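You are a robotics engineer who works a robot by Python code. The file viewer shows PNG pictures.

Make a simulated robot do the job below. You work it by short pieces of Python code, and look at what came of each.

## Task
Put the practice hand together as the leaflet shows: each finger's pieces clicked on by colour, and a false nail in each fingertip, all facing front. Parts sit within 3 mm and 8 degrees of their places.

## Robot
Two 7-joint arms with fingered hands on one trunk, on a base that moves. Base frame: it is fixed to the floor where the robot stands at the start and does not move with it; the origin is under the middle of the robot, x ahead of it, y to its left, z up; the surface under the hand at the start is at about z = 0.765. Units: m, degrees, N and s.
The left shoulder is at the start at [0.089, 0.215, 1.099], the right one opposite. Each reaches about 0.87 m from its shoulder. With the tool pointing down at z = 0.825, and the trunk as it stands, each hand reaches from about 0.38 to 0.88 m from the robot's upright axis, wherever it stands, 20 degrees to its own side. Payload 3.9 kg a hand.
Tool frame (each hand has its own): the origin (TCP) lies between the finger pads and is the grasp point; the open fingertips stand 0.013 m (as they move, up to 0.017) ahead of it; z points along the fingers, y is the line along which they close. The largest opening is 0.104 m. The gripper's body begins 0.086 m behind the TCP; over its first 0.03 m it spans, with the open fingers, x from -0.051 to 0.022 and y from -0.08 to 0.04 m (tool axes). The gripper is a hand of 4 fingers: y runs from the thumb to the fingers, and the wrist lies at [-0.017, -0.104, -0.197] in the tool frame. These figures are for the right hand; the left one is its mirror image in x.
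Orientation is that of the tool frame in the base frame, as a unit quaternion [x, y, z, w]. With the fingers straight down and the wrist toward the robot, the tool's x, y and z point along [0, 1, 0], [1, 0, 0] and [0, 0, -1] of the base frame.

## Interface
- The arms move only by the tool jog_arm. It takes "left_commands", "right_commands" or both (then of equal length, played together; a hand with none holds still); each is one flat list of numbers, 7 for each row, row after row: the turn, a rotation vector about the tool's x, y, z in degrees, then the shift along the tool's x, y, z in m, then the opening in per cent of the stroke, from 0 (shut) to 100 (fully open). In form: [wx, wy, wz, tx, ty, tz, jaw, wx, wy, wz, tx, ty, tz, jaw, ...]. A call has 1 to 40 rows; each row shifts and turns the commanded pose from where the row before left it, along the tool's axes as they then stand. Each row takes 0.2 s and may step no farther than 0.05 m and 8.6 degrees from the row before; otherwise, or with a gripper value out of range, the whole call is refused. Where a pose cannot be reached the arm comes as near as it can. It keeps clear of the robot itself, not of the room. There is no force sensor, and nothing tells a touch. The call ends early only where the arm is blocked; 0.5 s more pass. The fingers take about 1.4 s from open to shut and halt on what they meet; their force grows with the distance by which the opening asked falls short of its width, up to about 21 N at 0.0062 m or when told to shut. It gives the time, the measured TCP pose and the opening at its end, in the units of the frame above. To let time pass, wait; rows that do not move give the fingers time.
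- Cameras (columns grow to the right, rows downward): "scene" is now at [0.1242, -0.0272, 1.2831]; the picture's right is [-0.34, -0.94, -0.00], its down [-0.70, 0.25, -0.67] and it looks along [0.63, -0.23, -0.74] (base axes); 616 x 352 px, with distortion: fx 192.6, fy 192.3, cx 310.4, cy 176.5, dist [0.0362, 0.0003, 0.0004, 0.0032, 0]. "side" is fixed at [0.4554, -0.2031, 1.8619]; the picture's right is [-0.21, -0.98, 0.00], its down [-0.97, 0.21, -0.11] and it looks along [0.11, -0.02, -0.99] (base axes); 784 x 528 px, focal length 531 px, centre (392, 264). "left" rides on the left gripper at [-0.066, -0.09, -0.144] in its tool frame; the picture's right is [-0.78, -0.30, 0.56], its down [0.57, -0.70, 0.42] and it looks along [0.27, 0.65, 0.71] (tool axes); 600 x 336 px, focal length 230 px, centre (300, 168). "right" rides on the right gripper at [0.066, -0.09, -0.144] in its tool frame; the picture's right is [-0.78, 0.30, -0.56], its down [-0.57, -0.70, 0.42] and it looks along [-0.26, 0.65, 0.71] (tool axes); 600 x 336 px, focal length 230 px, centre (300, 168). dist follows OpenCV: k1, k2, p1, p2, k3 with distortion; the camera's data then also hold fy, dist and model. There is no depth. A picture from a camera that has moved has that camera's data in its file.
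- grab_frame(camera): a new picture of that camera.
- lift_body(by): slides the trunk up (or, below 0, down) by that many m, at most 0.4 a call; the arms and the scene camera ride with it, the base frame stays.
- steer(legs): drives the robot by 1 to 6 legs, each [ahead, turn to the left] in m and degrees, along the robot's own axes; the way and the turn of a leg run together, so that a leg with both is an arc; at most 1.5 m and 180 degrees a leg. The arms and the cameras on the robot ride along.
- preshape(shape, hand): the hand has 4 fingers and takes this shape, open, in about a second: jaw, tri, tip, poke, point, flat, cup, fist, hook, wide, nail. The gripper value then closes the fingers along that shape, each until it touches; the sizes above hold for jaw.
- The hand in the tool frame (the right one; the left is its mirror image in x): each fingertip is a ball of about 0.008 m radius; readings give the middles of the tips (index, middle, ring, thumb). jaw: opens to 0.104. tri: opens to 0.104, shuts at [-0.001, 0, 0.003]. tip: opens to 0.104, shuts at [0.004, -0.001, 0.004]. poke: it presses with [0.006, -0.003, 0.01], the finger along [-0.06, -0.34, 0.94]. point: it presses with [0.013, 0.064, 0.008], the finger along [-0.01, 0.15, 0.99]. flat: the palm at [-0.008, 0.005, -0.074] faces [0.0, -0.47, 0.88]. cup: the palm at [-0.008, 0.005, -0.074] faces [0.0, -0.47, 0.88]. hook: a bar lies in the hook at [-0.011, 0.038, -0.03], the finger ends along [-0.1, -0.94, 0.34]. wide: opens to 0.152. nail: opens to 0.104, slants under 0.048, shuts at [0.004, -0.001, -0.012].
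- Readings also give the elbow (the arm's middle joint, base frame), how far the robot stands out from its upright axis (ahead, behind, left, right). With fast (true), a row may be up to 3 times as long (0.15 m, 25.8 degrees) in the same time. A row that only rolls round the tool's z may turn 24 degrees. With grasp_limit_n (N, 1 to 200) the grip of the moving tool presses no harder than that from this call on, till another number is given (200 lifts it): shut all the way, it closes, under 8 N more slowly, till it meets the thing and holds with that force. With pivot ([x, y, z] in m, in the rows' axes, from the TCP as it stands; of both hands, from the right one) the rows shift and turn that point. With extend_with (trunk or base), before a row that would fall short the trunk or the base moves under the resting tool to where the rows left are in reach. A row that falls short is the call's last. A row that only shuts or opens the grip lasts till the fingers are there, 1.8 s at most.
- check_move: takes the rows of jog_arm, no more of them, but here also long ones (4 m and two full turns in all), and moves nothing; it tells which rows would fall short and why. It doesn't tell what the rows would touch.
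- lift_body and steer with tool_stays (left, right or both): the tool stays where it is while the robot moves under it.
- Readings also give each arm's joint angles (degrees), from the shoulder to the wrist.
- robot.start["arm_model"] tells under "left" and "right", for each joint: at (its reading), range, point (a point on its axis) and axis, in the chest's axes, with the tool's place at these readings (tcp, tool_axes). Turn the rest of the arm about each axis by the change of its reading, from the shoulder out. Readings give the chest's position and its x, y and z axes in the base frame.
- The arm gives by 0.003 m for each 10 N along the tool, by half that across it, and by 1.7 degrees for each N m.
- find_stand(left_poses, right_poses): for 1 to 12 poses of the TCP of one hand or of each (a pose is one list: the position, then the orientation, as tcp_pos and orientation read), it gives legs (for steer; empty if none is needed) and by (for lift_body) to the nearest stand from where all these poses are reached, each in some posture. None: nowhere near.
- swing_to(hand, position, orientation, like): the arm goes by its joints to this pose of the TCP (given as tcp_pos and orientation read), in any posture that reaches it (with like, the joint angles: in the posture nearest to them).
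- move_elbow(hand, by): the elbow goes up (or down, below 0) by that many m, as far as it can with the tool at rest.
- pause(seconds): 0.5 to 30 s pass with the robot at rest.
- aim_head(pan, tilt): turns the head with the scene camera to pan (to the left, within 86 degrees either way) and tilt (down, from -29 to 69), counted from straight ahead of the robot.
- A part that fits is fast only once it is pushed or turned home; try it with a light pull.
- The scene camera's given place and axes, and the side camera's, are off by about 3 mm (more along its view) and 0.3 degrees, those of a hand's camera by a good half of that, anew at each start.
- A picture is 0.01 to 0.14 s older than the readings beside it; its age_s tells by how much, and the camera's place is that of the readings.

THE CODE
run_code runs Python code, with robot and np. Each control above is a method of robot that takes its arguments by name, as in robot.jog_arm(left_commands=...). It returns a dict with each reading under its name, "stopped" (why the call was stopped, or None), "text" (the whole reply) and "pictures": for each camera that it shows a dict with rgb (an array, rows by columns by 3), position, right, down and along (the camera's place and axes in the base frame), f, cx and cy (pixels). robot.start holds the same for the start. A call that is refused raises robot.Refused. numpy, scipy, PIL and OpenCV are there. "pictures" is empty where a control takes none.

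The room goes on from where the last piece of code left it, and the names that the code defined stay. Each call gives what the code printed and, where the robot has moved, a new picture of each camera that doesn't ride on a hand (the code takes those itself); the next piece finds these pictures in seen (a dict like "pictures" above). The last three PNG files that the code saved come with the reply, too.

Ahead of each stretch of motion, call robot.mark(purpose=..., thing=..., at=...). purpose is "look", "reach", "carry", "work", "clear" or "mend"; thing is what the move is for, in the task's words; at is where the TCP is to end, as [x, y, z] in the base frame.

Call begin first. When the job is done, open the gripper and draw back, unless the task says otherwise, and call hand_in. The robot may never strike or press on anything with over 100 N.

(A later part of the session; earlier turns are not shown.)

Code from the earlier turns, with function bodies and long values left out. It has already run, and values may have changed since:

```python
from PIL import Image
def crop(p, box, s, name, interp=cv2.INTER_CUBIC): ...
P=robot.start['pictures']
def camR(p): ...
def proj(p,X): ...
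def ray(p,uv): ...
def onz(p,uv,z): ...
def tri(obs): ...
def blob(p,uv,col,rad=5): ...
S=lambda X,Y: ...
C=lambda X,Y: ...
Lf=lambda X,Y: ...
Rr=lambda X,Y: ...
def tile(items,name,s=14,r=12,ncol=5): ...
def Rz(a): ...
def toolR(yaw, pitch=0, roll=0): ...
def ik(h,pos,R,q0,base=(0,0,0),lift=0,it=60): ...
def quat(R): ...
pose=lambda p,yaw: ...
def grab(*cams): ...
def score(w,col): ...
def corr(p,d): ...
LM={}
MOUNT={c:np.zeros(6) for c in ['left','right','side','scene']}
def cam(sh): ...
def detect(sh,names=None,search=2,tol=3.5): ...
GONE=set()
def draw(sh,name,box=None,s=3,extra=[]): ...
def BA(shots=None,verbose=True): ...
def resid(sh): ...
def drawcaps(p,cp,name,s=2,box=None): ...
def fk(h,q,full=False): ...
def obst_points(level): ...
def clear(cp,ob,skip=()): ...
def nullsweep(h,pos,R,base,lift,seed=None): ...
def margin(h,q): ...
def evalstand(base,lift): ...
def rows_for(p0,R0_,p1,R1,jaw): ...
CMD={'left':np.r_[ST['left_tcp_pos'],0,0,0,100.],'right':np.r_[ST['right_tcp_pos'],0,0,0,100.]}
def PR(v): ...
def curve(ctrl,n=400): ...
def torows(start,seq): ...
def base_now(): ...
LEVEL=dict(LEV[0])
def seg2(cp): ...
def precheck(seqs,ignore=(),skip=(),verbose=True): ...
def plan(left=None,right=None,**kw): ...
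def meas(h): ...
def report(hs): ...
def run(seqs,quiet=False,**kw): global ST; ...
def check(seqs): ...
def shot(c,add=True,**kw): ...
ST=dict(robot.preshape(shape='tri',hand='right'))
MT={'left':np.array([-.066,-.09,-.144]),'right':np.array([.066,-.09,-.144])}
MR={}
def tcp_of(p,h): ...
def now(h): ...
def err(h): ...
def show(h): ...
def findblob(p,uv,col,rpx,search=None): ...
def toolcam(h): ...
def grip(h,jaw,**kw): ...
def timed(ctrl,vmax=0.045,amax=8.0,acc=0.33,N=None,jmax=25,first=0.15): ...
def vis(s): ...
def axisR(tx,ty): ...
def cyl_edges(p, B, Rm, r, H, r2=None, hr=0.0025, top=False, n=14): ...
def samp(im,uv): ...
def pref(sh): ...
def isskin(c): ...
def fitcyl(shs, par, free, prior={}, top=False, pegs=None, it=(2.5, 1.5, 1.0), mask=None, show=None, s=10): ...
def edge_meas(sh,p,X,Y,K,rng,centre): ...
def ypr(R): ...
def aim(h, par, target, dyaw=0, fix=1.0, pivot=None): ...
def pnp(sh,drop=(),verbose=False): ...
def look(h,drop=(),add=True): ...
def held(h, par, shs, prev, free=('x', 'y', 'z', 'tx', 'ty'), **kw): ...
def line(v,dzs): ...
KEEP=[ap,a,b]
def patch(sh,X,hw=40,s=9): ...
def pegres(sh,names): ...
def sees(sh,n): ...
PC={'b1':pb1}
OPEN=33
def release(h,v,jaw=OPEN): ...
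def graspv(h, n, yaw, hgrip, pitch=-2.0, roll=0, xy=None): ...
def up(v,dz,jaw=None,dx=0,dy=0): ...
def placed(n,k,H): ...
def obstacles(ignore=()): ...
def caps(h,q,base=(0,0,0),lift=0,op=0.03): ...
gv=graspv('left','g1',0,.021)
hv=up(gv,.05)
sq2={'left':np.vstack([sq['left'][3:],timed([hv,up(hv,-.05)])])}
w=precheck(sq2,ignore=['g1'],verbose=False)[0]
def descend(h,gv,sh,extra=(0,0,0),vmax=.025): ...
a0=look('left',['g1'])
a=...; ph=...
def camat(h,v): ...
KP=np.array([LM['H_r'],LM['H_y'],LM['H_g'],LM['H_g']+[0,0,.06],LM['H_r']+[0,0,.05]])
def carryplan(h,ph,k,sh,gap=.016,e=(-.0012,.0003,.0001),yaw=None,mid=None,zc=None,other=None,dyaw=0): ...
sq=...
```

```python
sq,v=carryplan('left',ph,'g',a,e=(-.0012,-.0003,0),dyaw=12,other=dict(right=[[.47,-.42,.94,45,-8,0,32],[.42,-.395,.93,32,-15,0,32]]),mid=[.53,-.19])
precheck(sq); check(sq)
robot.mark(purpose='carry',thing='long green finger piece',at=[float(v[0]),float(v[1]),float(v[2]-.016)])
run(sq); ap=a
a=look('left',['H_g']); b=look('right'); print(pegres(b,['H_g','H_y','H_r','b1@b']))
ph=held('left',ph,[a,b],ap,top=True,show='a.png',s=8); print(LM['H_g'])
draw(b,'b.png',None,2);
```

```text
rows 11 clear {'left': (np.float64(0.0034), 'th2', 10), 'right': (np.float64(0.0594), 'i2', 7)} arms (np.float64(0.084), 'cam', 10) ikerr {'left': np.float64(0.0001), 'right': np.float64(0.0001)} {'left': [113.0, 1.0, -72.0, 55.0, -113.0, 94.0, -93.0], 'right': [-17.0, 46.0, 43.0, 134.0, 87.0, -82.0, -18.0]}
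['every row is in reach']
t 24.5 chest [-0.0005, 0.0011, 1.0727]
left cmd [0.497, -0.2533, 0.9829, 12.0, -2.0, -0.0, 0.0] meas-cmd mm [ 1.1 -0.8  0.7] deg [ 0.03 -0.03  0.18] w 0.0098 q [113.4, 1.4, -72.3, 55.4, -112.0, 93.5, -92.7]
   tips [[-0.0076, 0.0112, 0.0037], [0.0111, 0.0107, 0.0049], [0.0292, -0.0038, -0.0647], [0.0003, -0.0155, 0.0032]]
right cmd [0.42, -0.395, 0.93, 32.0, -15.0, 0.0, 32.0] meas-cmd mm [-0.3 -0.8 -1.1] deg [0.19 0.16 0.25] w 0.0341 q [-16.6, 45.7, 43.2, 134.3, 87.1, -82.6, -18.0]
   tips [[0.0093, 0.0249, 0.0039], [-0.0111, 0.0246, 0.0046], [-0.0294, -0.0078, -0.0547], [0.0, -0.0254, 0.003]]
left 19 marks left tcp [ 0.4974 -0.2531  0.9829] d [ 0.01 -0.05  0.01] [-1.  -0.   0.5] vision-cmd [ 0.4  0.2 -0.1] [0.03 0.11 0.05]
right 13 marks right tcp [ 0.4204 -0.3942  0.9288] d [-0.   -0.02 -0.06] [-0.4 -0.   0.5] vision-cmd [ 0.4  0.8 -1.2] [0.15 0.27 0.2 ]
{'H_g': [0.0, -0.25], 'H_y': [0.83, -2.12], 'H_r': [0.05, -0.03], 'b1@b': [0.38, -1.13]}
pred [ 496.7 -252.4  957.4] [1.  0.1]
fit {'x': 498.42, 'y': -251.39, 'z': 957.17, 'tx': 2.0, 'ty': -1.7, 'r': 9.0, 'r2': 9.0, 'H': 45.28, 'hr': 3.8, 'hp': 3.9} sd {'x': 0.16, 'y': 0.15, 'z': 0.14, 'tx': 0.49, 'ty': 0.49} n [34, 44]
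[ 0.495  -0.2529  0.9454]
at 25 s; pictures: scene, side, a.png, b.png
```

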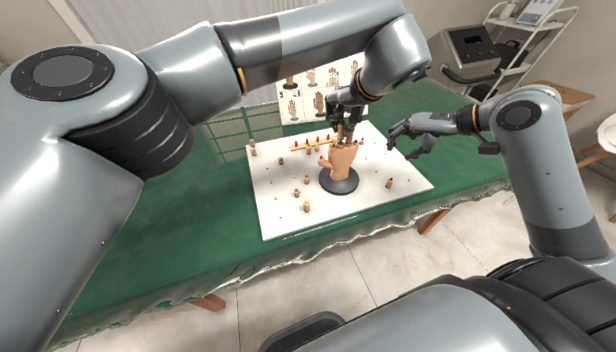

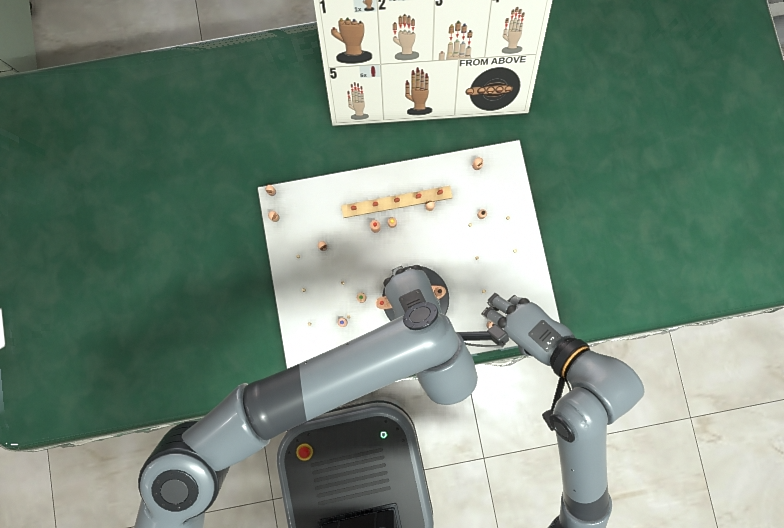

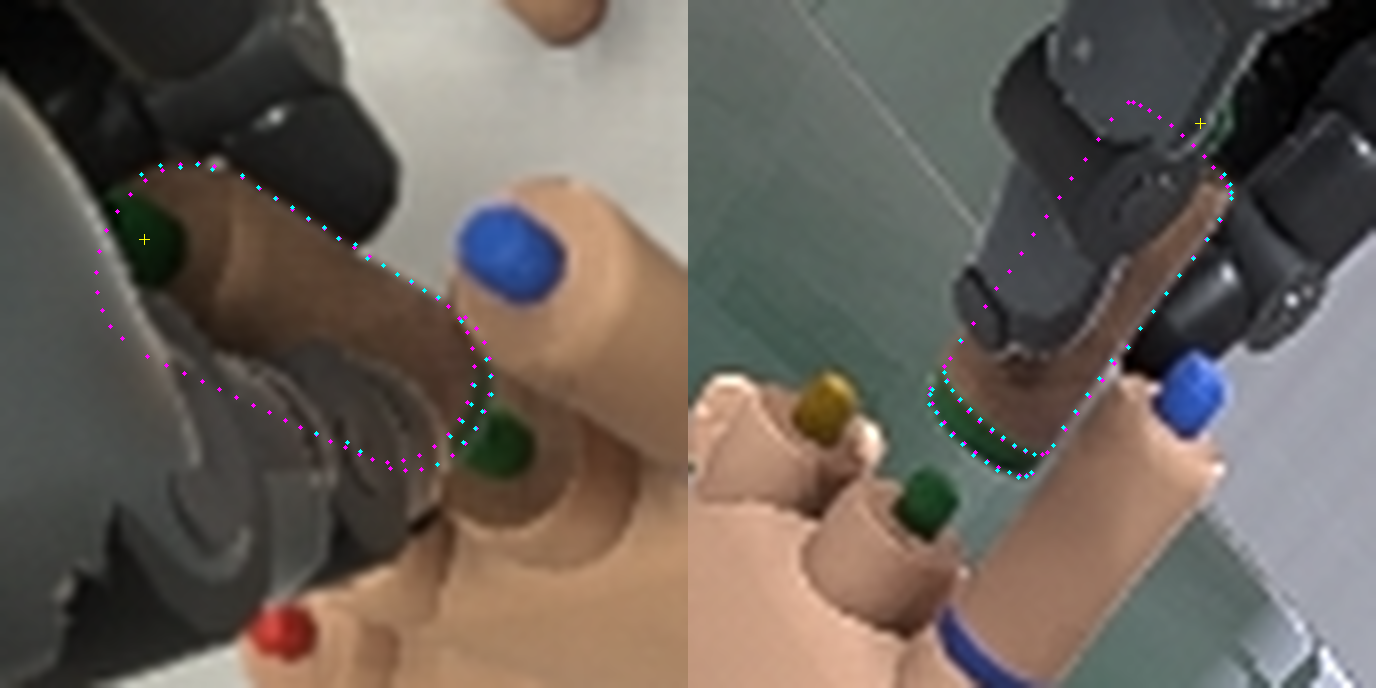

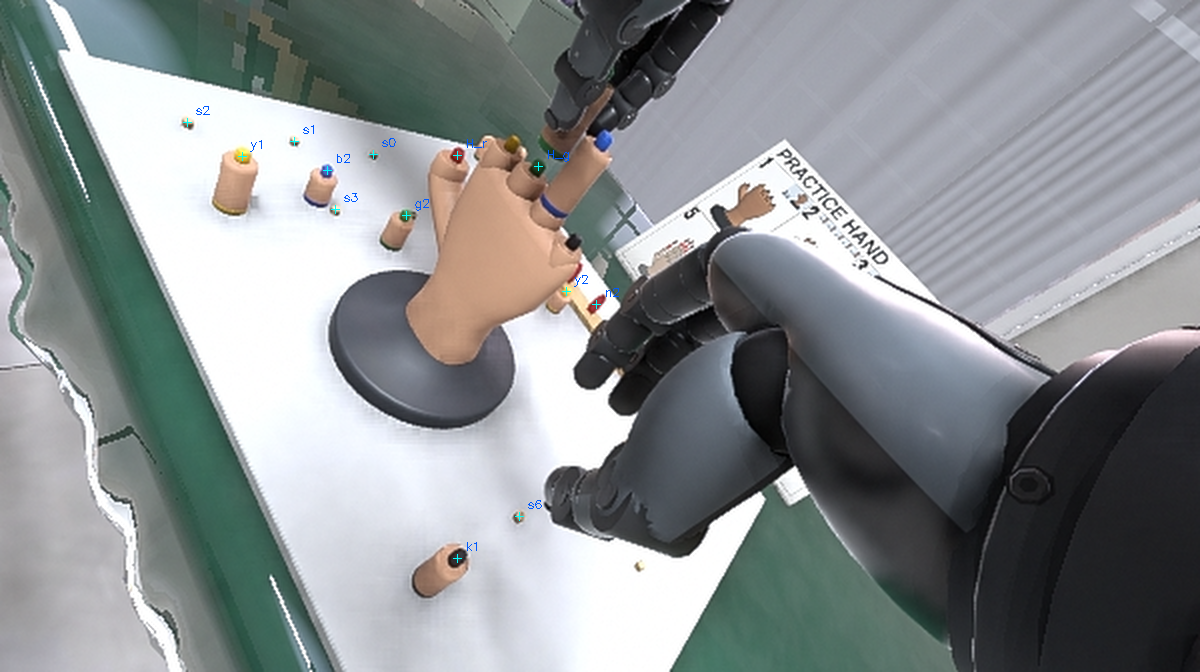

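```python
_cyl0=cyl_edges
def cyl_edges(p,B,Rm,r,H,r2=None,hr=.0025,top=False,n=14):
    X,Y,K=_cyl0(p,B,Rm,r,H,r2,hr,top,n)
    if not top: return X,Y,K
    c=Rm.T@(p['position']-B); az=np.arctan2(c[1],c[0]); u=lambda a:np.array([np.cos(a),np.sin(a),0]); ez=np.array([0,0,1.]); rp=RPEG[0]
    X2=[rp*u(a_)+H*ez for a_ in np.linspace(az-1.4,az+1.4,7)]; Y2=[x+1e-3*u(a_+np.pi/2) for x,a_ in zip(X2,np.linspace(az-1.4,az+1.4,7))]
    for sg in(-1,1):
        for z in(.0015,.0035): X2.append(rp*u(az+sg*np.pi/2)+(H+z)*ez); Y2.append(X2[-1]+1e-3*ez)
    return np.vstack([X,np.array(X2)@Rm.T+B]),np.vstack([Y,np.array(Y2)@Rm.T+B]),np.r_[K,['peg']*len(X2)]
RPEG=[.0036]
def edge_meas(sh,p,X,Y,K,rng,centre):
    uv=proj(p,X); t=proj(p,Y)-uv; t/=np.linalg.norm(t,axis=1,keepdims=True); nn=np.stack([t[:,1],-t[:,0]],1)
    cen=np.repeat(proj(p,centre),len(X),0)
    if (K=='peg').any(): cen[K=='peg']=uv[K=='peg'][-4:].mean(0)
    nn*=np.sign(((uv-cen)*nn).sum(1))[:,None]
    s=np.arange(-rng-.5,rng+.51,.125); c=samp(pref(sh),uv[:,None]+s[None,:,None]*nn[:,None])
    Yl=c@[.299,.587,.114]; g=(Yl[:,8:]-Yl[:,:-8]); s2=s[4:-4]; H,W=sh['p']['rgb'].shape[:2]
    out=[]
    for i in range(len(X)):
        if not(2<uv[i,0]<W-2 and 2<uv[i,1]<H-2): continue
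        gi={'ring':-g[i],'bot':g[i],'peg':g[i]}.get(K[i],np.abs(g[i]))
        pk=[k for k in range(1,len(gi)-1) if gi[k]>=gi[k-1] and gi[k]>gi[k+1] and gi[k]>max(8,.4*gi.max())]
        if not pk: continue
        k=min(pk,key=lambda k:abs(s2[k])); e=uv[i]+s2[k]*nn[i]
        ins,outs=samp(pref(sh),np.array([e-2.0*nn[i],e+2.0*nn[i]]))
        if K[i] in('side','top','ring') and not isskin(ins): continue
        if K[i]=='peg' and (not isskin(outs) or isskin(ins)): continue
        out.append((i,e,nn[i]))
    return out
def isskin(c): 
    R,G,B=c[...,0]+1,c[...,1]+1,c[...,2]+1; return ((R-B)/R>.17)&((R-G)/R>.09)&((R-G)/R<.45)&(R>45)&(B/R>.33)
ph=fitcyl([a,b],{k:v_ for k,v_ in ph.items() if k!='tcp'},['x','y','z','tx','ty'],top=True,it=(1.5,1,1),show='a.png',s=8); ph['tcp']=a['t']
def seat(k): return np.array([*LM['H_'+k][:2],LM['H_'+k][2]-.0039+LEVEL[k]])
v=aim('left',ph,seat('g')+[0,0,.0102],fix=.7); print(v)
run(plan(left=[up(v,.003),v],vmax=.012),quiet=True); ap=a
a=look('left',['H_g']); b=look('right',['H_g'],add=False)
ph=held('left',ph,[a,b],ap,top=True,show='b.png',s=8,it=(1.5,1)); print(seat('g'))
```

```text
fit {'x': 498.47, 'y': -251.41, 'z': 957.28, 'tx': 2.5, 'ty': -2.4, 'r': 9.0, 'r2': 9.0, 'H': 45.28, 'hr': 3.8, 'hp': 3.9} sd {'x': 0.16, 'y': 0.14, 'z': 0.13, 'tx': 0.39, 'ty': 0.35} n [35, 46]
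[ 0.4943 -0.254   0.9774 12.0232 -0.0212 -1.3407  0.    ]
left 19 marks left tcp [ 0.494  -0.2535  0.9779] d [-0.02 -0.02 -0.03] [-1.5  0.   0.4] vision-cmd [-0.3  0.5  0.5] [-0.14 -0.05  0.05]
right 12 marks right tcp [ 0.4204 -0.3944  0.9288] d [-0.03 -0.   -0.08] [-0.5 -0.3  0.4] vision-cmd [ 0.4  0.6 -1.2] [0.09 0.29 0.24]
pred [ 494.4 -252.7  952.3] [ 0.6 -0.9]
fit {'x': 494.2, 'y': -252.66, 'z': 952.08, 'tx': -1.1, 'ty': 1.2, 'r': 9.0, 'r2': 9.0, 'H': 45.28, 'hr': 3.8, 'hp': 3.9} sd {'x': 0.16, 'y': 0.13, 'z': 0.12, 'tx': 0.28, 'ty': 0.27} n [39, 45]
[ 0.495  -0.2529  0.9415]
at 26 s; pictures: scene, side, a.png, b.png
```

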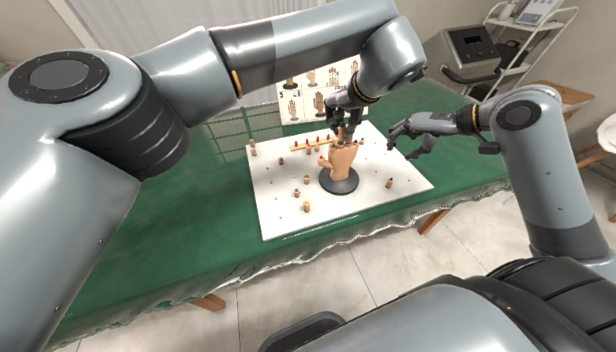

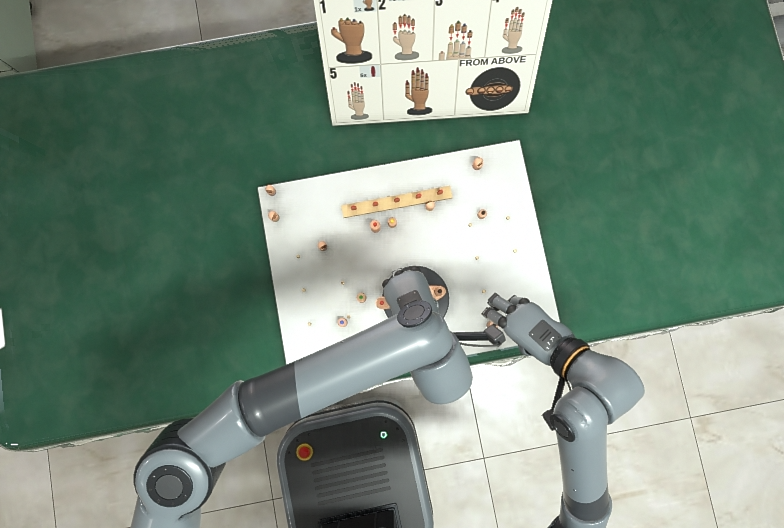

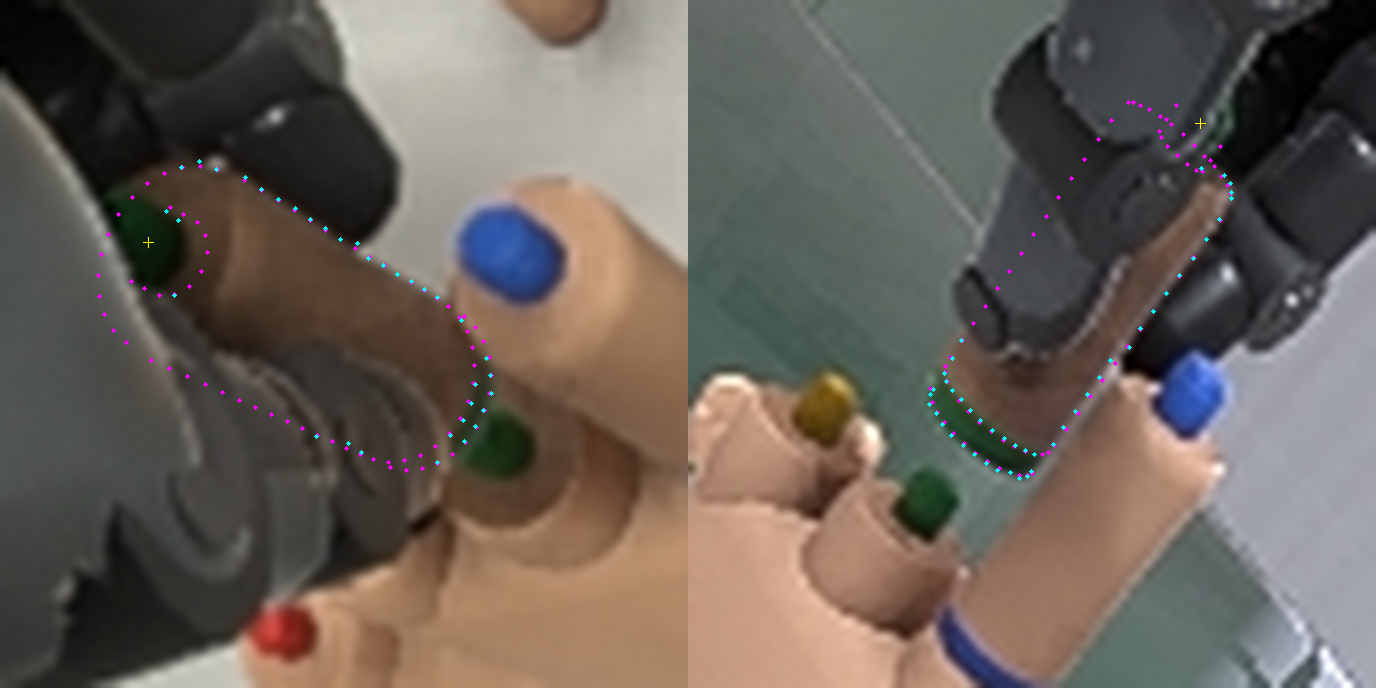

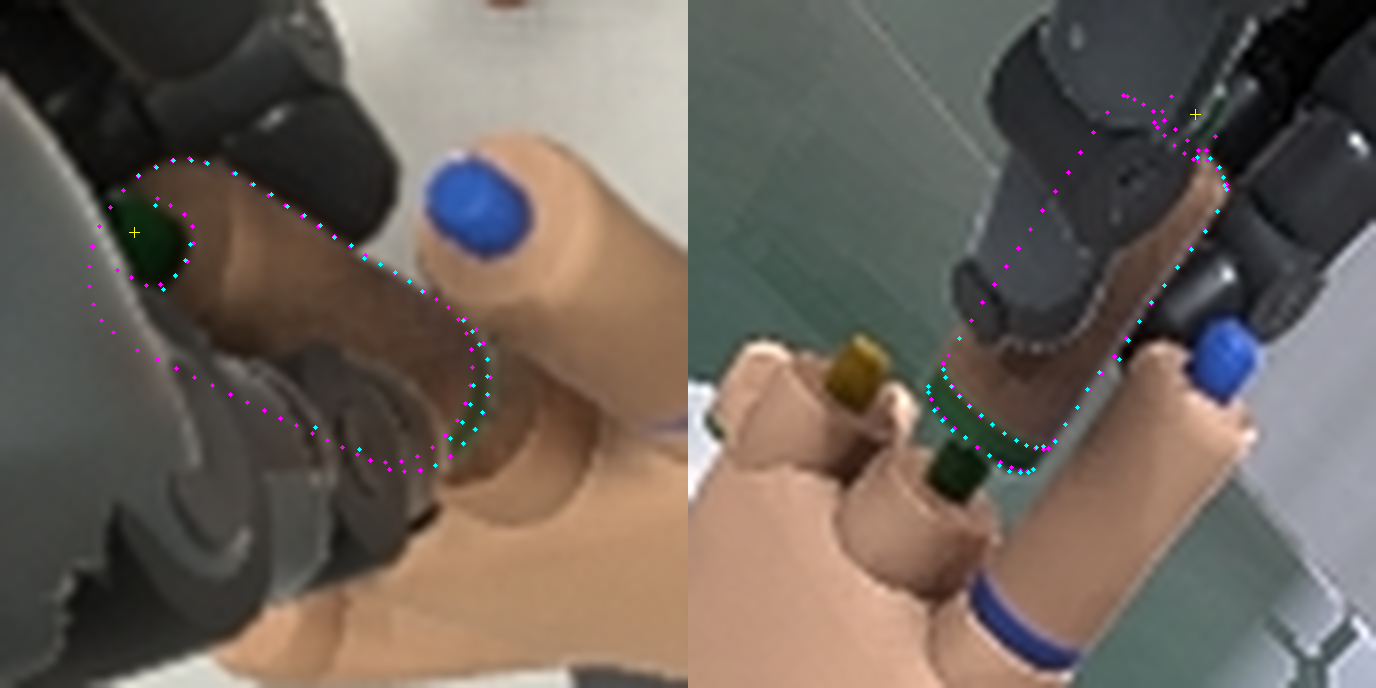

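```python
def press(h,name,v,dzs=(.008,.005,.002,-.001,-.0032)):
    robot.mark(purpose='work',thing=name+': press home',at=[float(x) for x in v[:3]])
    run({h:line(v,dzs)},quiet=True)
def pull(h,name,v,dz=.0018):
    robot.mark(purpose='work',thing=name+': light pull to try the fit',at=[float(v[0]),float(v[1]),float(v[2]+dz)])
    run({h:line(v,[0,dz])},quiet=True)
def both(h,drop=()):
    o='right' if h=='left' else 'left'
    x=look(h,drop,add=False); y=look(o,drop,add=False); KEEP.extend([x,y]); return x,y
v=aim('left',ph,seat('g')+[-.0001,0,0],fix=1.2); print(v)
press('left','long green finger piece',v); ap=a; a,b=both('left',['H_g'])
p2=held('left',ph,[a,b],ap,top=True,it=(1.5,1)); b1_=b
if abs(p2['z']-seat('g')[2])<.0008:
    pull('left','long green finger piece',v); ap=a; a,b=both('left',['H_g'])
    p3=held('left',p2,[a,b],ap,top=True,it=(1.5,1))
Image.fromarray(np.hstack([patch(s,seat('g')+[0,0,.012],32,10) for s in (b1_,b)])).save('a.png'); print(seat('g'))
```

```text
[ 0.4944 -0.2548  0.9668 11.9971 -1.7341 -0.4055  0.    ]
left 18 marks left tcp [ 0.4944 -0.2544  0.9667] d [-0.04 -0.07  0.01] [-1.   0.2  0.3] vision-cmd [-0.   0.4  3.1] [-0.2  -0.09  0.08]
right 12 marks right tcp [ 0.42   -0.3942  0.9293] d [-0.03 -0.02 -0.11] [-0.3 -0.4  0.3] vision-cmd [-0.   0.8 -0.7] [0.05 0.27 0.26]
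pred [ 495.2 -252.9  940.9] [ 0.1 -0.3]
fit {'x': 494.85, 'y': -253.04, 'z': 941.65, 'tx': 0.2, 'ty': 0.8, 'r': 9.0, 'r2': 9.0, 'H': 45.28, 'hr': 3.8, 'hp': 3.9} sd {'x': 0.16, 'y': 0.13, 'z': 0.14, 'tx': 0.26, 'ty': 0.27} n [42, 50]
left 18 marks left tcp [ 0.4941 -0.2544  0.967 ] d [-0.05 -0.05  0.  ] [-1.   0.2  0.5] vision-cmd [-0.3  0.4 -1.5] [-0.02  0.07 -0.  ]
right 15 marks right tcp [ 0.4207 -0.3948  0.9286] d [-0.02 -0.04 -0.02] [-0.6 -0.5  0.7] vision-cmd [ 0.7  0.2 -1.4] [0.07 0.33 0.25]
pred [ 494.5 -253.   942. ] [0.3 0.9]
fit {'x': 494.67, 'y': -253.09, 'z': 941.95, 'tx': 0.5, 'ty': 0.7, 'r': 9.0, 'r2': 9.0, 'H': 45.28, 'hr': 3.8, 'hp': 3.9} sd {'x': 0.16, 'y': 0.13, 'z': 0.14, 'tx': 0.24, 'ty': 0.25} n [48, 45]
[ 0.495  -0.2529  0.9415]
at 28 s; pictures: scene, side, a.png
```

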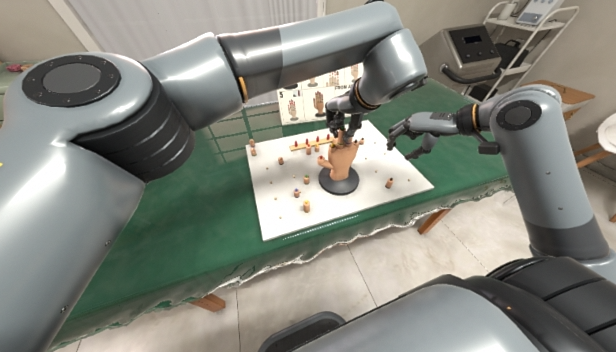

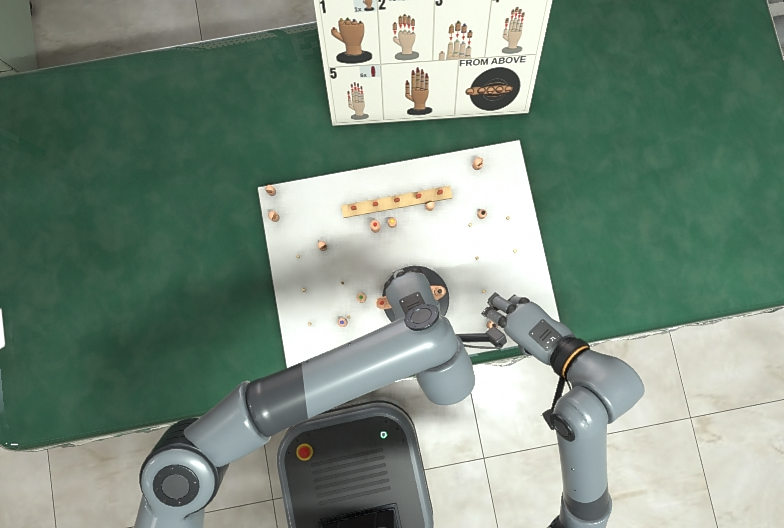

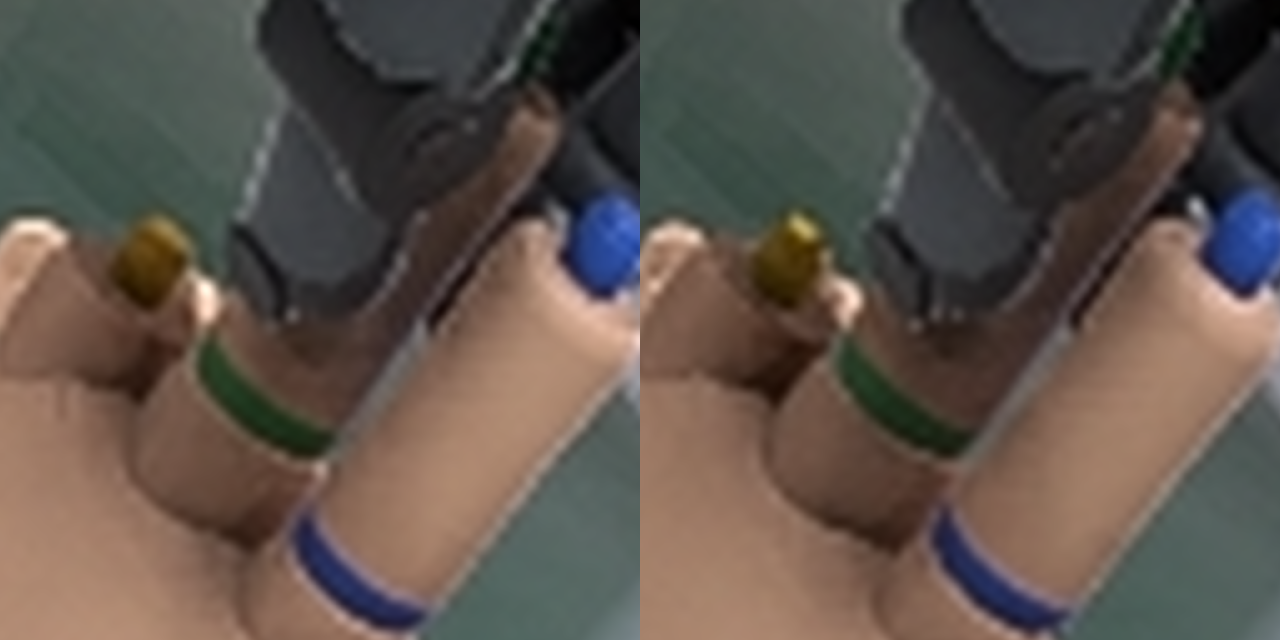

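```python
def letgo(h,name,v,jaw=OPEN):
    robot.mark(purpose='clear',thing=name,at=[float(v[0]),float(v[1]),float(v[2]+.05)])
    run({h:np.array(release(h,v,jaw))},quiet=True)
def reachplan(h,gv,e=(-.001,.0017,.0003),hover=.05,rise=.05,zc=None,mid=None,other=None):
    hv=up(gv,hover); hv[:3]-=np.array(e); c=CMD[h]; zc=zc or c[2]+rise+.025
    m=(c+hv)/2; m[2]=zc
    if mid is not None: m[:2]=mid
    h2=up(hv,min(.09,zc-hv[2]))
    return plan(**{h:[up(c,rise),up(c,zc-c[2]),m,h2,hv]},**(other or {}))
letgo('left','long green finger piece',v); placed('g1','g',.0453)
gv=graspv('left','y1',0,.019)
sq=reachplan('left',gv,mid=[.44,-.15])
w=precheck(sq); check(sq); print(precheck({'left':np.vstack([sq['left'][3:],timed([sq['left'][-1],gv])])},ignore=['y1'],verbose=False)); print(sq['left'][:,:3])
```

```text
rows 12 clear {'left': (np.float64(0.0062), 'th2', 0)} arms (np.float64(0.076), 'cam', 0) ikerr {'left': np.float64(0.0001)} {'left': [97.0, 25.0, -81.0, 106.0, -121.0, 88.0, -77.0]}
['every row is in reach']
({'left': (np.float64(0.0068), 'm2', 12)}, (np.float64(0.12), 'cam', 0), {'left': np.float64(0.00019333568058843323)})
[[ 0.4944 -0.2548  0.9729]
 [ 0.4944 -0.2548  0.9925]
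 [ 0.4944 -0.2548  1.0256]
 [ 0.4792 -0.2254  1.041 ]
 [ 0.4603 -0.1893  1.0409]
 [ 0.4418 -0.1564  1.0266]
 [ 0.4288 -0.1377  0.9934]
 [ 0.4222 -0.1305  0.9538]
 [ 0.4189 -0.1268  0.9132]
 [ 0.4178 -0.1255  0.8802]
 [ 0.4175 -0.1253  0.8606]
 [ 0.4175 -0.1253  0.8544]]
at 29 s; pictures: scene, side
```

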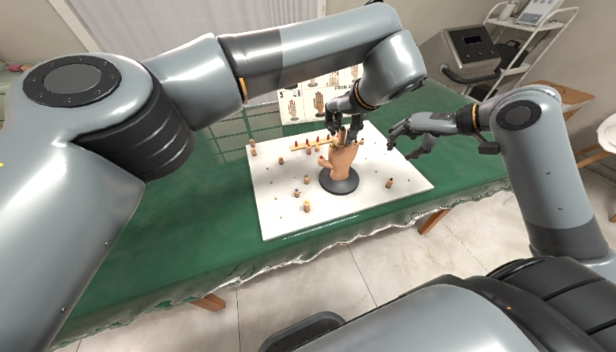

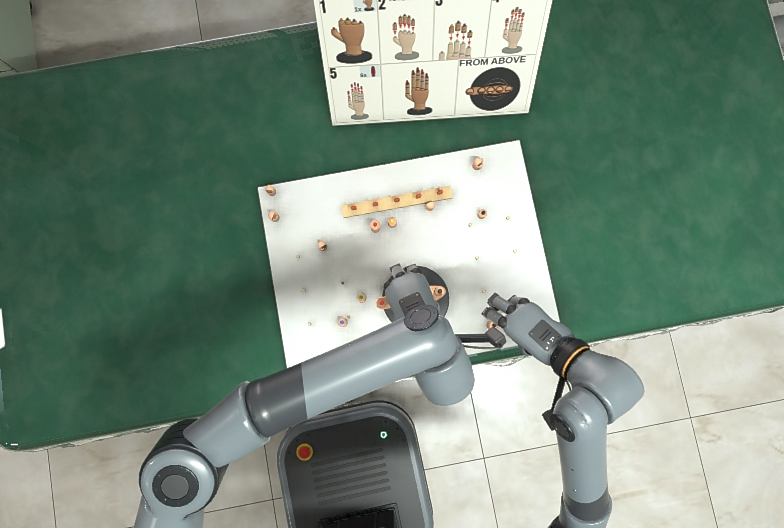

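```python
gv=graspv('left','y1',-20,.019)
sq=reachplan('left',gv,mid=[.44,-.15])
w=precheck(sq); print(precheck({'left':np.vstack([sq['left'][3:],timed([sq['left'][-1],gv])])},ignore=['y1'],verbose=False))
robot.mark(purpose='reach',thing='long yellow finger piece',at=[float(x) for x in gv[:3]])
run(sq); a=look('left'); b=look('right'); print(pegres(a,['y1']),pegres(b,['y1','b1@b','g1@g']))
draw(a,'a.png',None,2); 
base,lift=base_now(); drawcaps(cam(b)|{'rgb':b['p']['rgb']},caps('left',ST['left_joint angles'],base,lift,op=.034),'b.png',5,(30,0,250,140))
```

```text
rows 12 clear {'left': (np.float64(0.0062), 'th2', 0)} arms (np.float64(0.076), 'cam', 0) ikerr {'left': np.float64(0.0001)} {'left': [93.0, 33.0, -79.0, 112.0, -125.0, 76.0, -96.0]}
({'left': (np.float64(0.0089), 'm2', 12)}, (np.float64(0.121), 'cam', 0), {'left': np.float64(7.937168880030437e-05)})
t 31.9 chest [0.0005, 0.0001, 1.0743]
left cmd [0.4174, -0.1246, 0.8544, -20.0, -2.0, 0.0, 33.0] meas-cmd mm [ 0.2 -0.3  0.6] deg [0.28 0.06 0.05] w 0.0346 q [91.4, 32.7, -78.2, 111.7, -125.1, 77.1, -96.4]
   tips [[-0.0096, 0.0254, 0.0042], [0.011, 0.0251, 0.0038], [0.0297, -0.0061, -0.0541], [-0.0001, -0.0257, 0.0035]]
left 8 marks left tcp [ 0.4174 -0.1231  0.8548] d [ 0.08 -0.   -0.03] [-1.8  1.3 -1. ] vision-cmd [-0.   1.5  0.3] [0.19 0.11 0.12]
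right 13 marks right tcp [ 0.4206 -0.3942  0.9286] d [ 0.12  0.   -0.01] [ 0.2 -0.1  0.8] vision-cmd [ 0.6  0.8 -1.4] [0.07 0.23 0.31]
{'y1': [0.21, -0.06]} {'y1': [-0.05, -0.09], 'b1@b': [0.22, -0.21], 'g1@g': [-0.15, -0.39]}
at 32 s; pictures: scene, side, a.png, b.png
```

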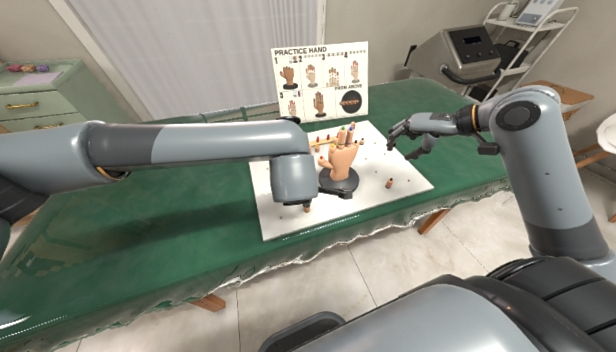

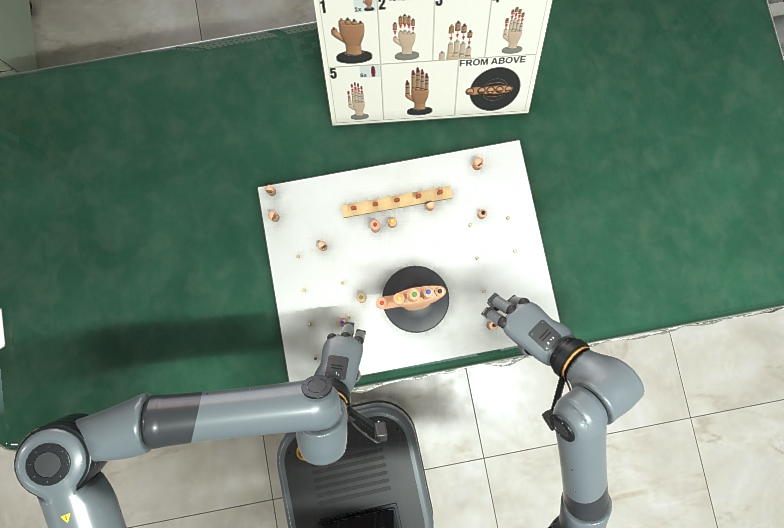

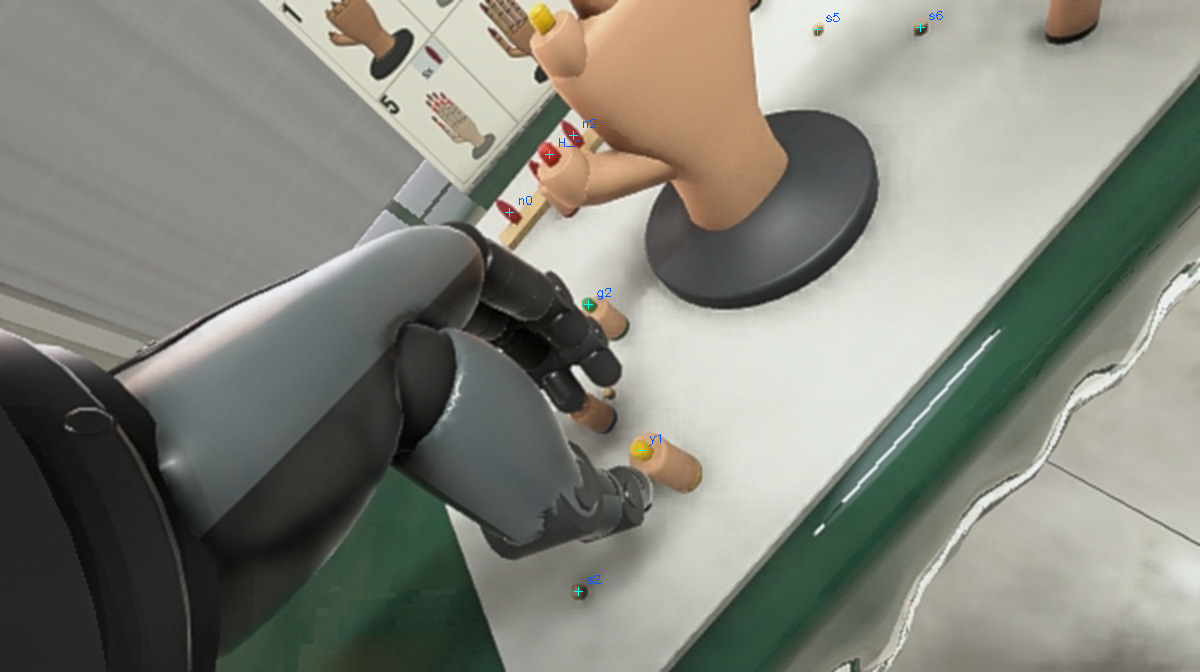

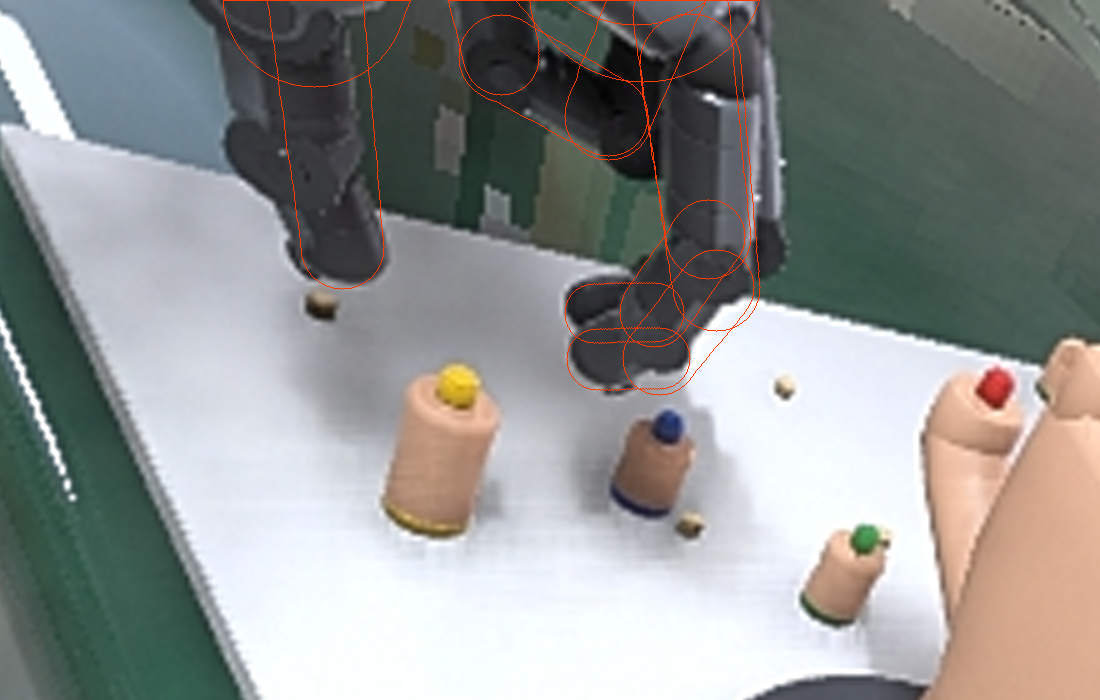

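```python
def caps(h,q,base=(0,0,0),lift=0,op=0.03):
    p,R,J,ax=fk(h,np.array(q,float),True); m=1 if h=='right' else -1; op=max(op,.011)
    T=lambda x,y,z:p+R@np.array([m*x,y,z])
    w5=J[4]+ax[4]*np.dot(J[5]-J[4],ax[4]); e5=J[4]+ax[4]*np.dot(J[3]-J[4],ax[4])
    Cc=[('upper',J[1],J[3],.06),('fore',e5,w5,.038),('wrist',w5,J[5],.046),('j7',J[5],T(-.017,-.07,-.152),.04),
        ('palm1',T(-.003,-.055,-.13),T(-.003,.015,-.085),.026),('palm2',T(-.027,-.055,-.13),T(-.027,.015,-.085),.025),
        ('thb',T(0,-.028,-.09),T(0,-.031-op*.15,-.055),.018),('th1',T(0,-.031-op*.15,-.055),T(0,-.021-op*.4,-.019),.012),('th2',T(0,-.021-op*.4,-.019),T(0,-.008-op/2,.002),.0085)]
    for nm,x,xt,yp in(('i',.012,.009,.034),('m',-.011,-.011,.044)):
        Cc+=[(nm+'1',T(x,.025,-.075),T(x,yp+op*.25,-.028),.011),(nm+'2',T(x,yp+op*.25,-.028),T(xt,.021+op*.45,-.002),.0095),(nm+'3',T(xt,.021+op*.45,-.002),T(xt,.007+op/2,.004),.008)]
    Cc+=[('r1',T(-.035,.025,-.08),T(-.034,.023,-.034),.011),('r2',T(-.034,.023,-.034),T(-.031,-.002,-.04),.010),('r3',T(-.031,-.002,-.04),T(-.03,-.007,-.054),.009),
        ('cam',T(.068,-.096,-.151),T(.069,-.098,-.153),.02),('cama',T(.066,-.098,-.155),T(.0,-.085,-.17),.012)]
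    B=Rz(base[2]); o=np.array([base[0],base[1],1.0733+lift])
    return [(n,B@a+o,B@b+o,r_) for n,a,b,r_ in Cc]
def refine(n,shs,r0):
    par=dict(x=LM[n][0],y=LM[n][1],z=.7823,tx=0,ty=0,r=r0,r2=r0,H=LM[n][2]-.7823-.0039,hr=.0038,hp=.0039)
    return fitcyl(shs,par,['x','y','H','r'],top=True,it=(1.5,1,1),pegs=[s['obs'].get(n) for s in shs])
PC['y1']=refine('y1',[a,b],.009)
gv=graspv('left','y1',-20,.019,xy=(PC['y1']['x'],PC['y1']['y']))
sq=descend('left',gv,a,(.0003,.0003,.0003)); precheck(sq,ignore=['y1'])
def takeit(h,n,gv,sq,tol=.0013,**kw):
    run(sq,quiet=True); s=look(h,[n],add=False); d=s['t']-gv[:3]; print('off mm',(d*1e3).round(1))
    if np.abs(d[:2]).max()>tol or abs(d[2])>.002: raise RuntimeError('off')
    grip(h,0,**kw); GONE.add(n); return look(h,add=False)
a=takeit('left','y1',gv,sq); b=look('right',add=False)
ph=fitcyl([a,b],PC['y1'],['x','y','z','tx','ty'],top=True,it=(1.5,1),show='a.png',s=8); ph['tcp']=a['t']
```

```text
fit {'x': 418.28, 'y': -123.18, 'z': 782.3, 'tx': 0.0, 'ty': 0.0, 'r': 9.46, 'r2': 9.0, 'H': 38.54, 'hr': 3.8, 'hp': 3.9} sd {'x': 0.07, 'y': 0.06, 'H': 0.14, 'r': 0.07} n [62, 66]
rows 5 clear {'left': (np.float64(0.0089), 'm2', 4)} arms (np.float64(0.205), 'i1', 0) ikerr {'left': np.float64(0.0)} {'left': [88.0, 30.0, -83.0, 110.0, -132.0, 75.0, -93.0]}
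left 4 marks left tcp [ 0.4165 -0.1229  0.8035] d [-0.15 -0.01  0.07] [-0.   0.5  0.2] vision-cmd [ 0.5  2.1 -0.6] [0.38 0.12 0.18]
off mm [ 0.2  0.3 -1.2]
t 34.8 chest [0.0005, -0.0001, 1.0743]
left cmd [0.4159, -0.125, 0.8041, -20.0, -2.0, 0.0, 0.0] meas-cmd mm [ 0.9  1.6 -0.7] deg [0.28 0.06 0.05] w 0.0106 q [88.1, 30.0, -83.1, 110.5, -131.4, 74.5, -93.1]
   tips [[-0.0075, 0.0118, 0.0041], [0.0108, 0.0116, 0.0039], [0.0296, -0.0064, -0.0575], [-0.0014, -0.0143, 0.0024]]
left 4 marks left tcp [ 0.4166 -0.1227  0.8038] d [-0.17  0.01  0.05] [-0.1  0.5  0.2] vision-cmd [ 0.7  2.3 -0.3] [0.36 0.12 0.18]
right 10 marks right tcp [ 0.4206 -0.3944  0.9283] d [ 0.11 -0.02  0.07] [ 0.1 -0.1  0.9] vision-cmd [ 0.6  0.6 -1.7] [0.15 0.27 0.27]
fit {'x': 417.69, 'y': -122.17, 'z': 782.12, 'tx': 0.4, 'ty': 0.0, 'r': 9.46, 'r2': 9.0, 'H': 38.54, 'hr': 3.8, 'hp': 3.9} sd {'x': 0.14, 'y': 0.12, 'z': 0.15, 'tx': 0.26, 'ty': 0.27} n [40, 53]
at 35 s; pictures: scene, side, a.png
```

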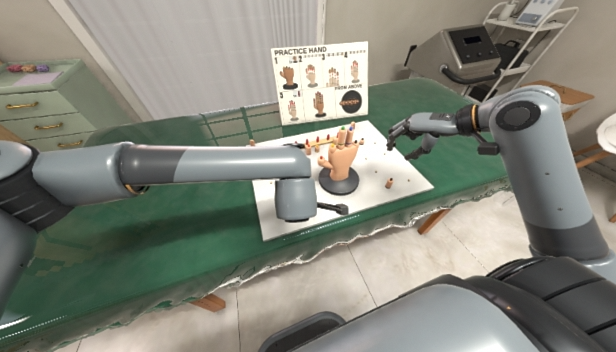

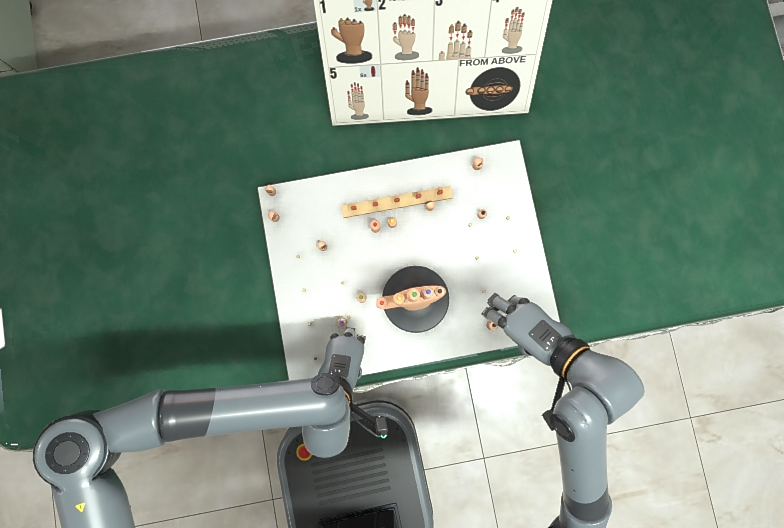

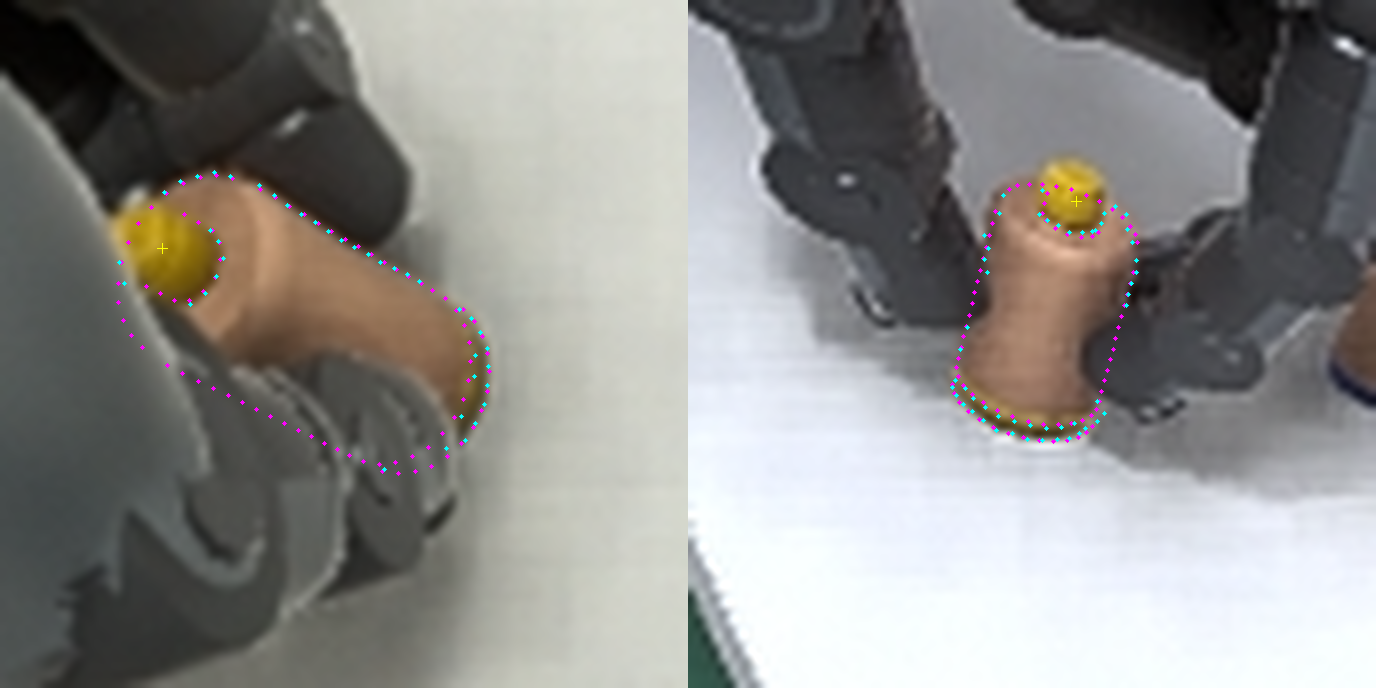

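```python
CH=[np.array([.299,.587,.114])]
def edge_meas(sh,p,X,Y,K,rng,centre):
    uv=proj(p,X); t=proj(p,Y)-uv; t/=np.linalg.norm(t,axis=1,keepdims=True); nn=np.stack([t[:,1],-t[:,0]],1)
    cen=np.repeat(proj(p,centre),len(X),0)
    if (K=='peg').any(): cen[K=='peg']=uv[K=='peg'][-4:].mean(0)
    nn*=np.sign(((uv-cen)*nn).sum(1))[:,None]
    s=np.arange(-rng-.5,rng+.51,.125); c=samp(pref(sh),uv[:,None]+s[None,:,None]*nn[:,None])
    Yl=c@[.299,.587,.114]; g=(Yl[:,8:]-Yl[:,:-8]); Y2=c@CH[0]; g2=Y2[:,8:]-Y2[:,:-8]; s2=s[4:-4]; H,W=sh['p']['rgb'].shape[:2]
    out=[]
    for i in range(len(X)):
        if not(2<uv[i,0]<W-2 and 2<uv[i,1]<H-2): continue
        gi={'ring':-g2[i],'bot':g2[i],'peg':g2[i]}.get(K[i],np.abs(g[i]))
        pk=[k for k in range(1,len(gi)-1) if gi[k]>=gi[k-1] and gi[k]>gi[k+1] and gi[k]>max(7,.4*gi.max())]
        if not pk: continue
        k=min(pk,key=lambda k:abs(s2[k])); e=uv[i]+s2[k]*nn[i]
        ins,outs=samp(pref(sh),np.array([e-2.0*nn[i],e+2.0*nn[i]]))
        if K[i] in('side','top','ring') and not isskin(ins): continue
        if K[i]=='peg' and (not isskin(outs) or isskin(ins)): continue
        out.append((i,e,nn[i]))
    return out
def setch(k): CH[0]=np.array([0,0,1.]) if k=='y' else np.array([0,1.,0]) if k=='r' else np.array([.299,.587,.114])
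setch('y'); ph['r']=.0091
sq,v=carryplan('left',ph,'y',a,gap=.0135,e=(.0002,-.0003,0),dyaw=28,mid=[.45,-.175])
w=precheck(sq); check(sq); print(sq['left'][:,:4])
assert w[0]['left'][0]>.002
robot.mark(purpose='carry',thing='long yellow finger piece',at=[float(v[0]),float(v[1]),float(v[2]-.0135)])
run(sq,quiet=True); ap=a
a=look('left',['H_y']); b=look('right',['H_y'],add=False); print(pegres(b,['H_y','H_r','b1@b','g1@g']))
ph=held('left',ph,[a,b],ap,top=True,show='a.png',s=8); print(seat('y'))
```

```text
rows 11 clear {'left': (np.float64(0.0027), 'i3', 10)} arms (np.float64(0.092), 'cam', 10) ikerr {'left': np.float64(0.0001)} {'left': [110.0, 8.0, -73.0, 66.0, -113.0, 92.0, -92.0]}
['every row is in reach']
[[  0.4159  -0.125    0.8107 -20.    ]
 [  0.4159  -0.125    0.8317 -20.    ]
 [  0.4159  -0.125    0.8671 -20.    ]
 [  0.4159  -0.125    0.9109 -20.    ]
 [  0.4187  -0.129    0.9543 -18.861 ]
 [  0.4305  -0.1464   0.9921 -14.006 ]
 [  0.4506  -0.1746   1.0133  -6.2603]
 [  0.4741  -0.2043   1.0166   1.5204]
 [  0.4915  -0.2255   0.9978   6.9517]
 [  0.4947  -0.2294   0.9775   7.9539]
 [  0.4949  -0.2295   0.971    8.    ]]
left 18 marks left tcp [ 0.4937 -0.2277  0.9713] d [-0.04 -0.05 -0.07] [-0.3  0.4  0.4] vision-cmd [-1.2  1.9  0.3] [0.3  0.16 0.12]
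right 12 marks right tcp [ 0.4204 -0.3943  0.929 ] d [ 0.04 -0.01 -0.02] [ 0.2 -0.8  0.5] vision-cmd [ 0.4  0.7 -1. ] [0.02 0.27 0.27]
{'H_r': [-0.15, -0.22], 'b1@b': [0.26, -0.49], 'g1@g': [0.64, -1.2]}
pred [ 494.5 -226.7  949.6] [0.4 0.1]
fit {'x': 493.74, 'y': -227.48, 'z': 949.79, 'tx': -1.1, 'ty': 1.2, 'r': 9.1, 'r2': 9.0, 'H': 38.54, 'hr': 3.8, 'hp': 3.9} sd {'x': 0.24, 'y': 0.2, 'z': 0.16, 'tx': 0.37, 'ty': 0.4} n [41, 43]
[ 0.4958 -0.2289  0.9358]
at 37 s; pictures: scene, side, a.png
```

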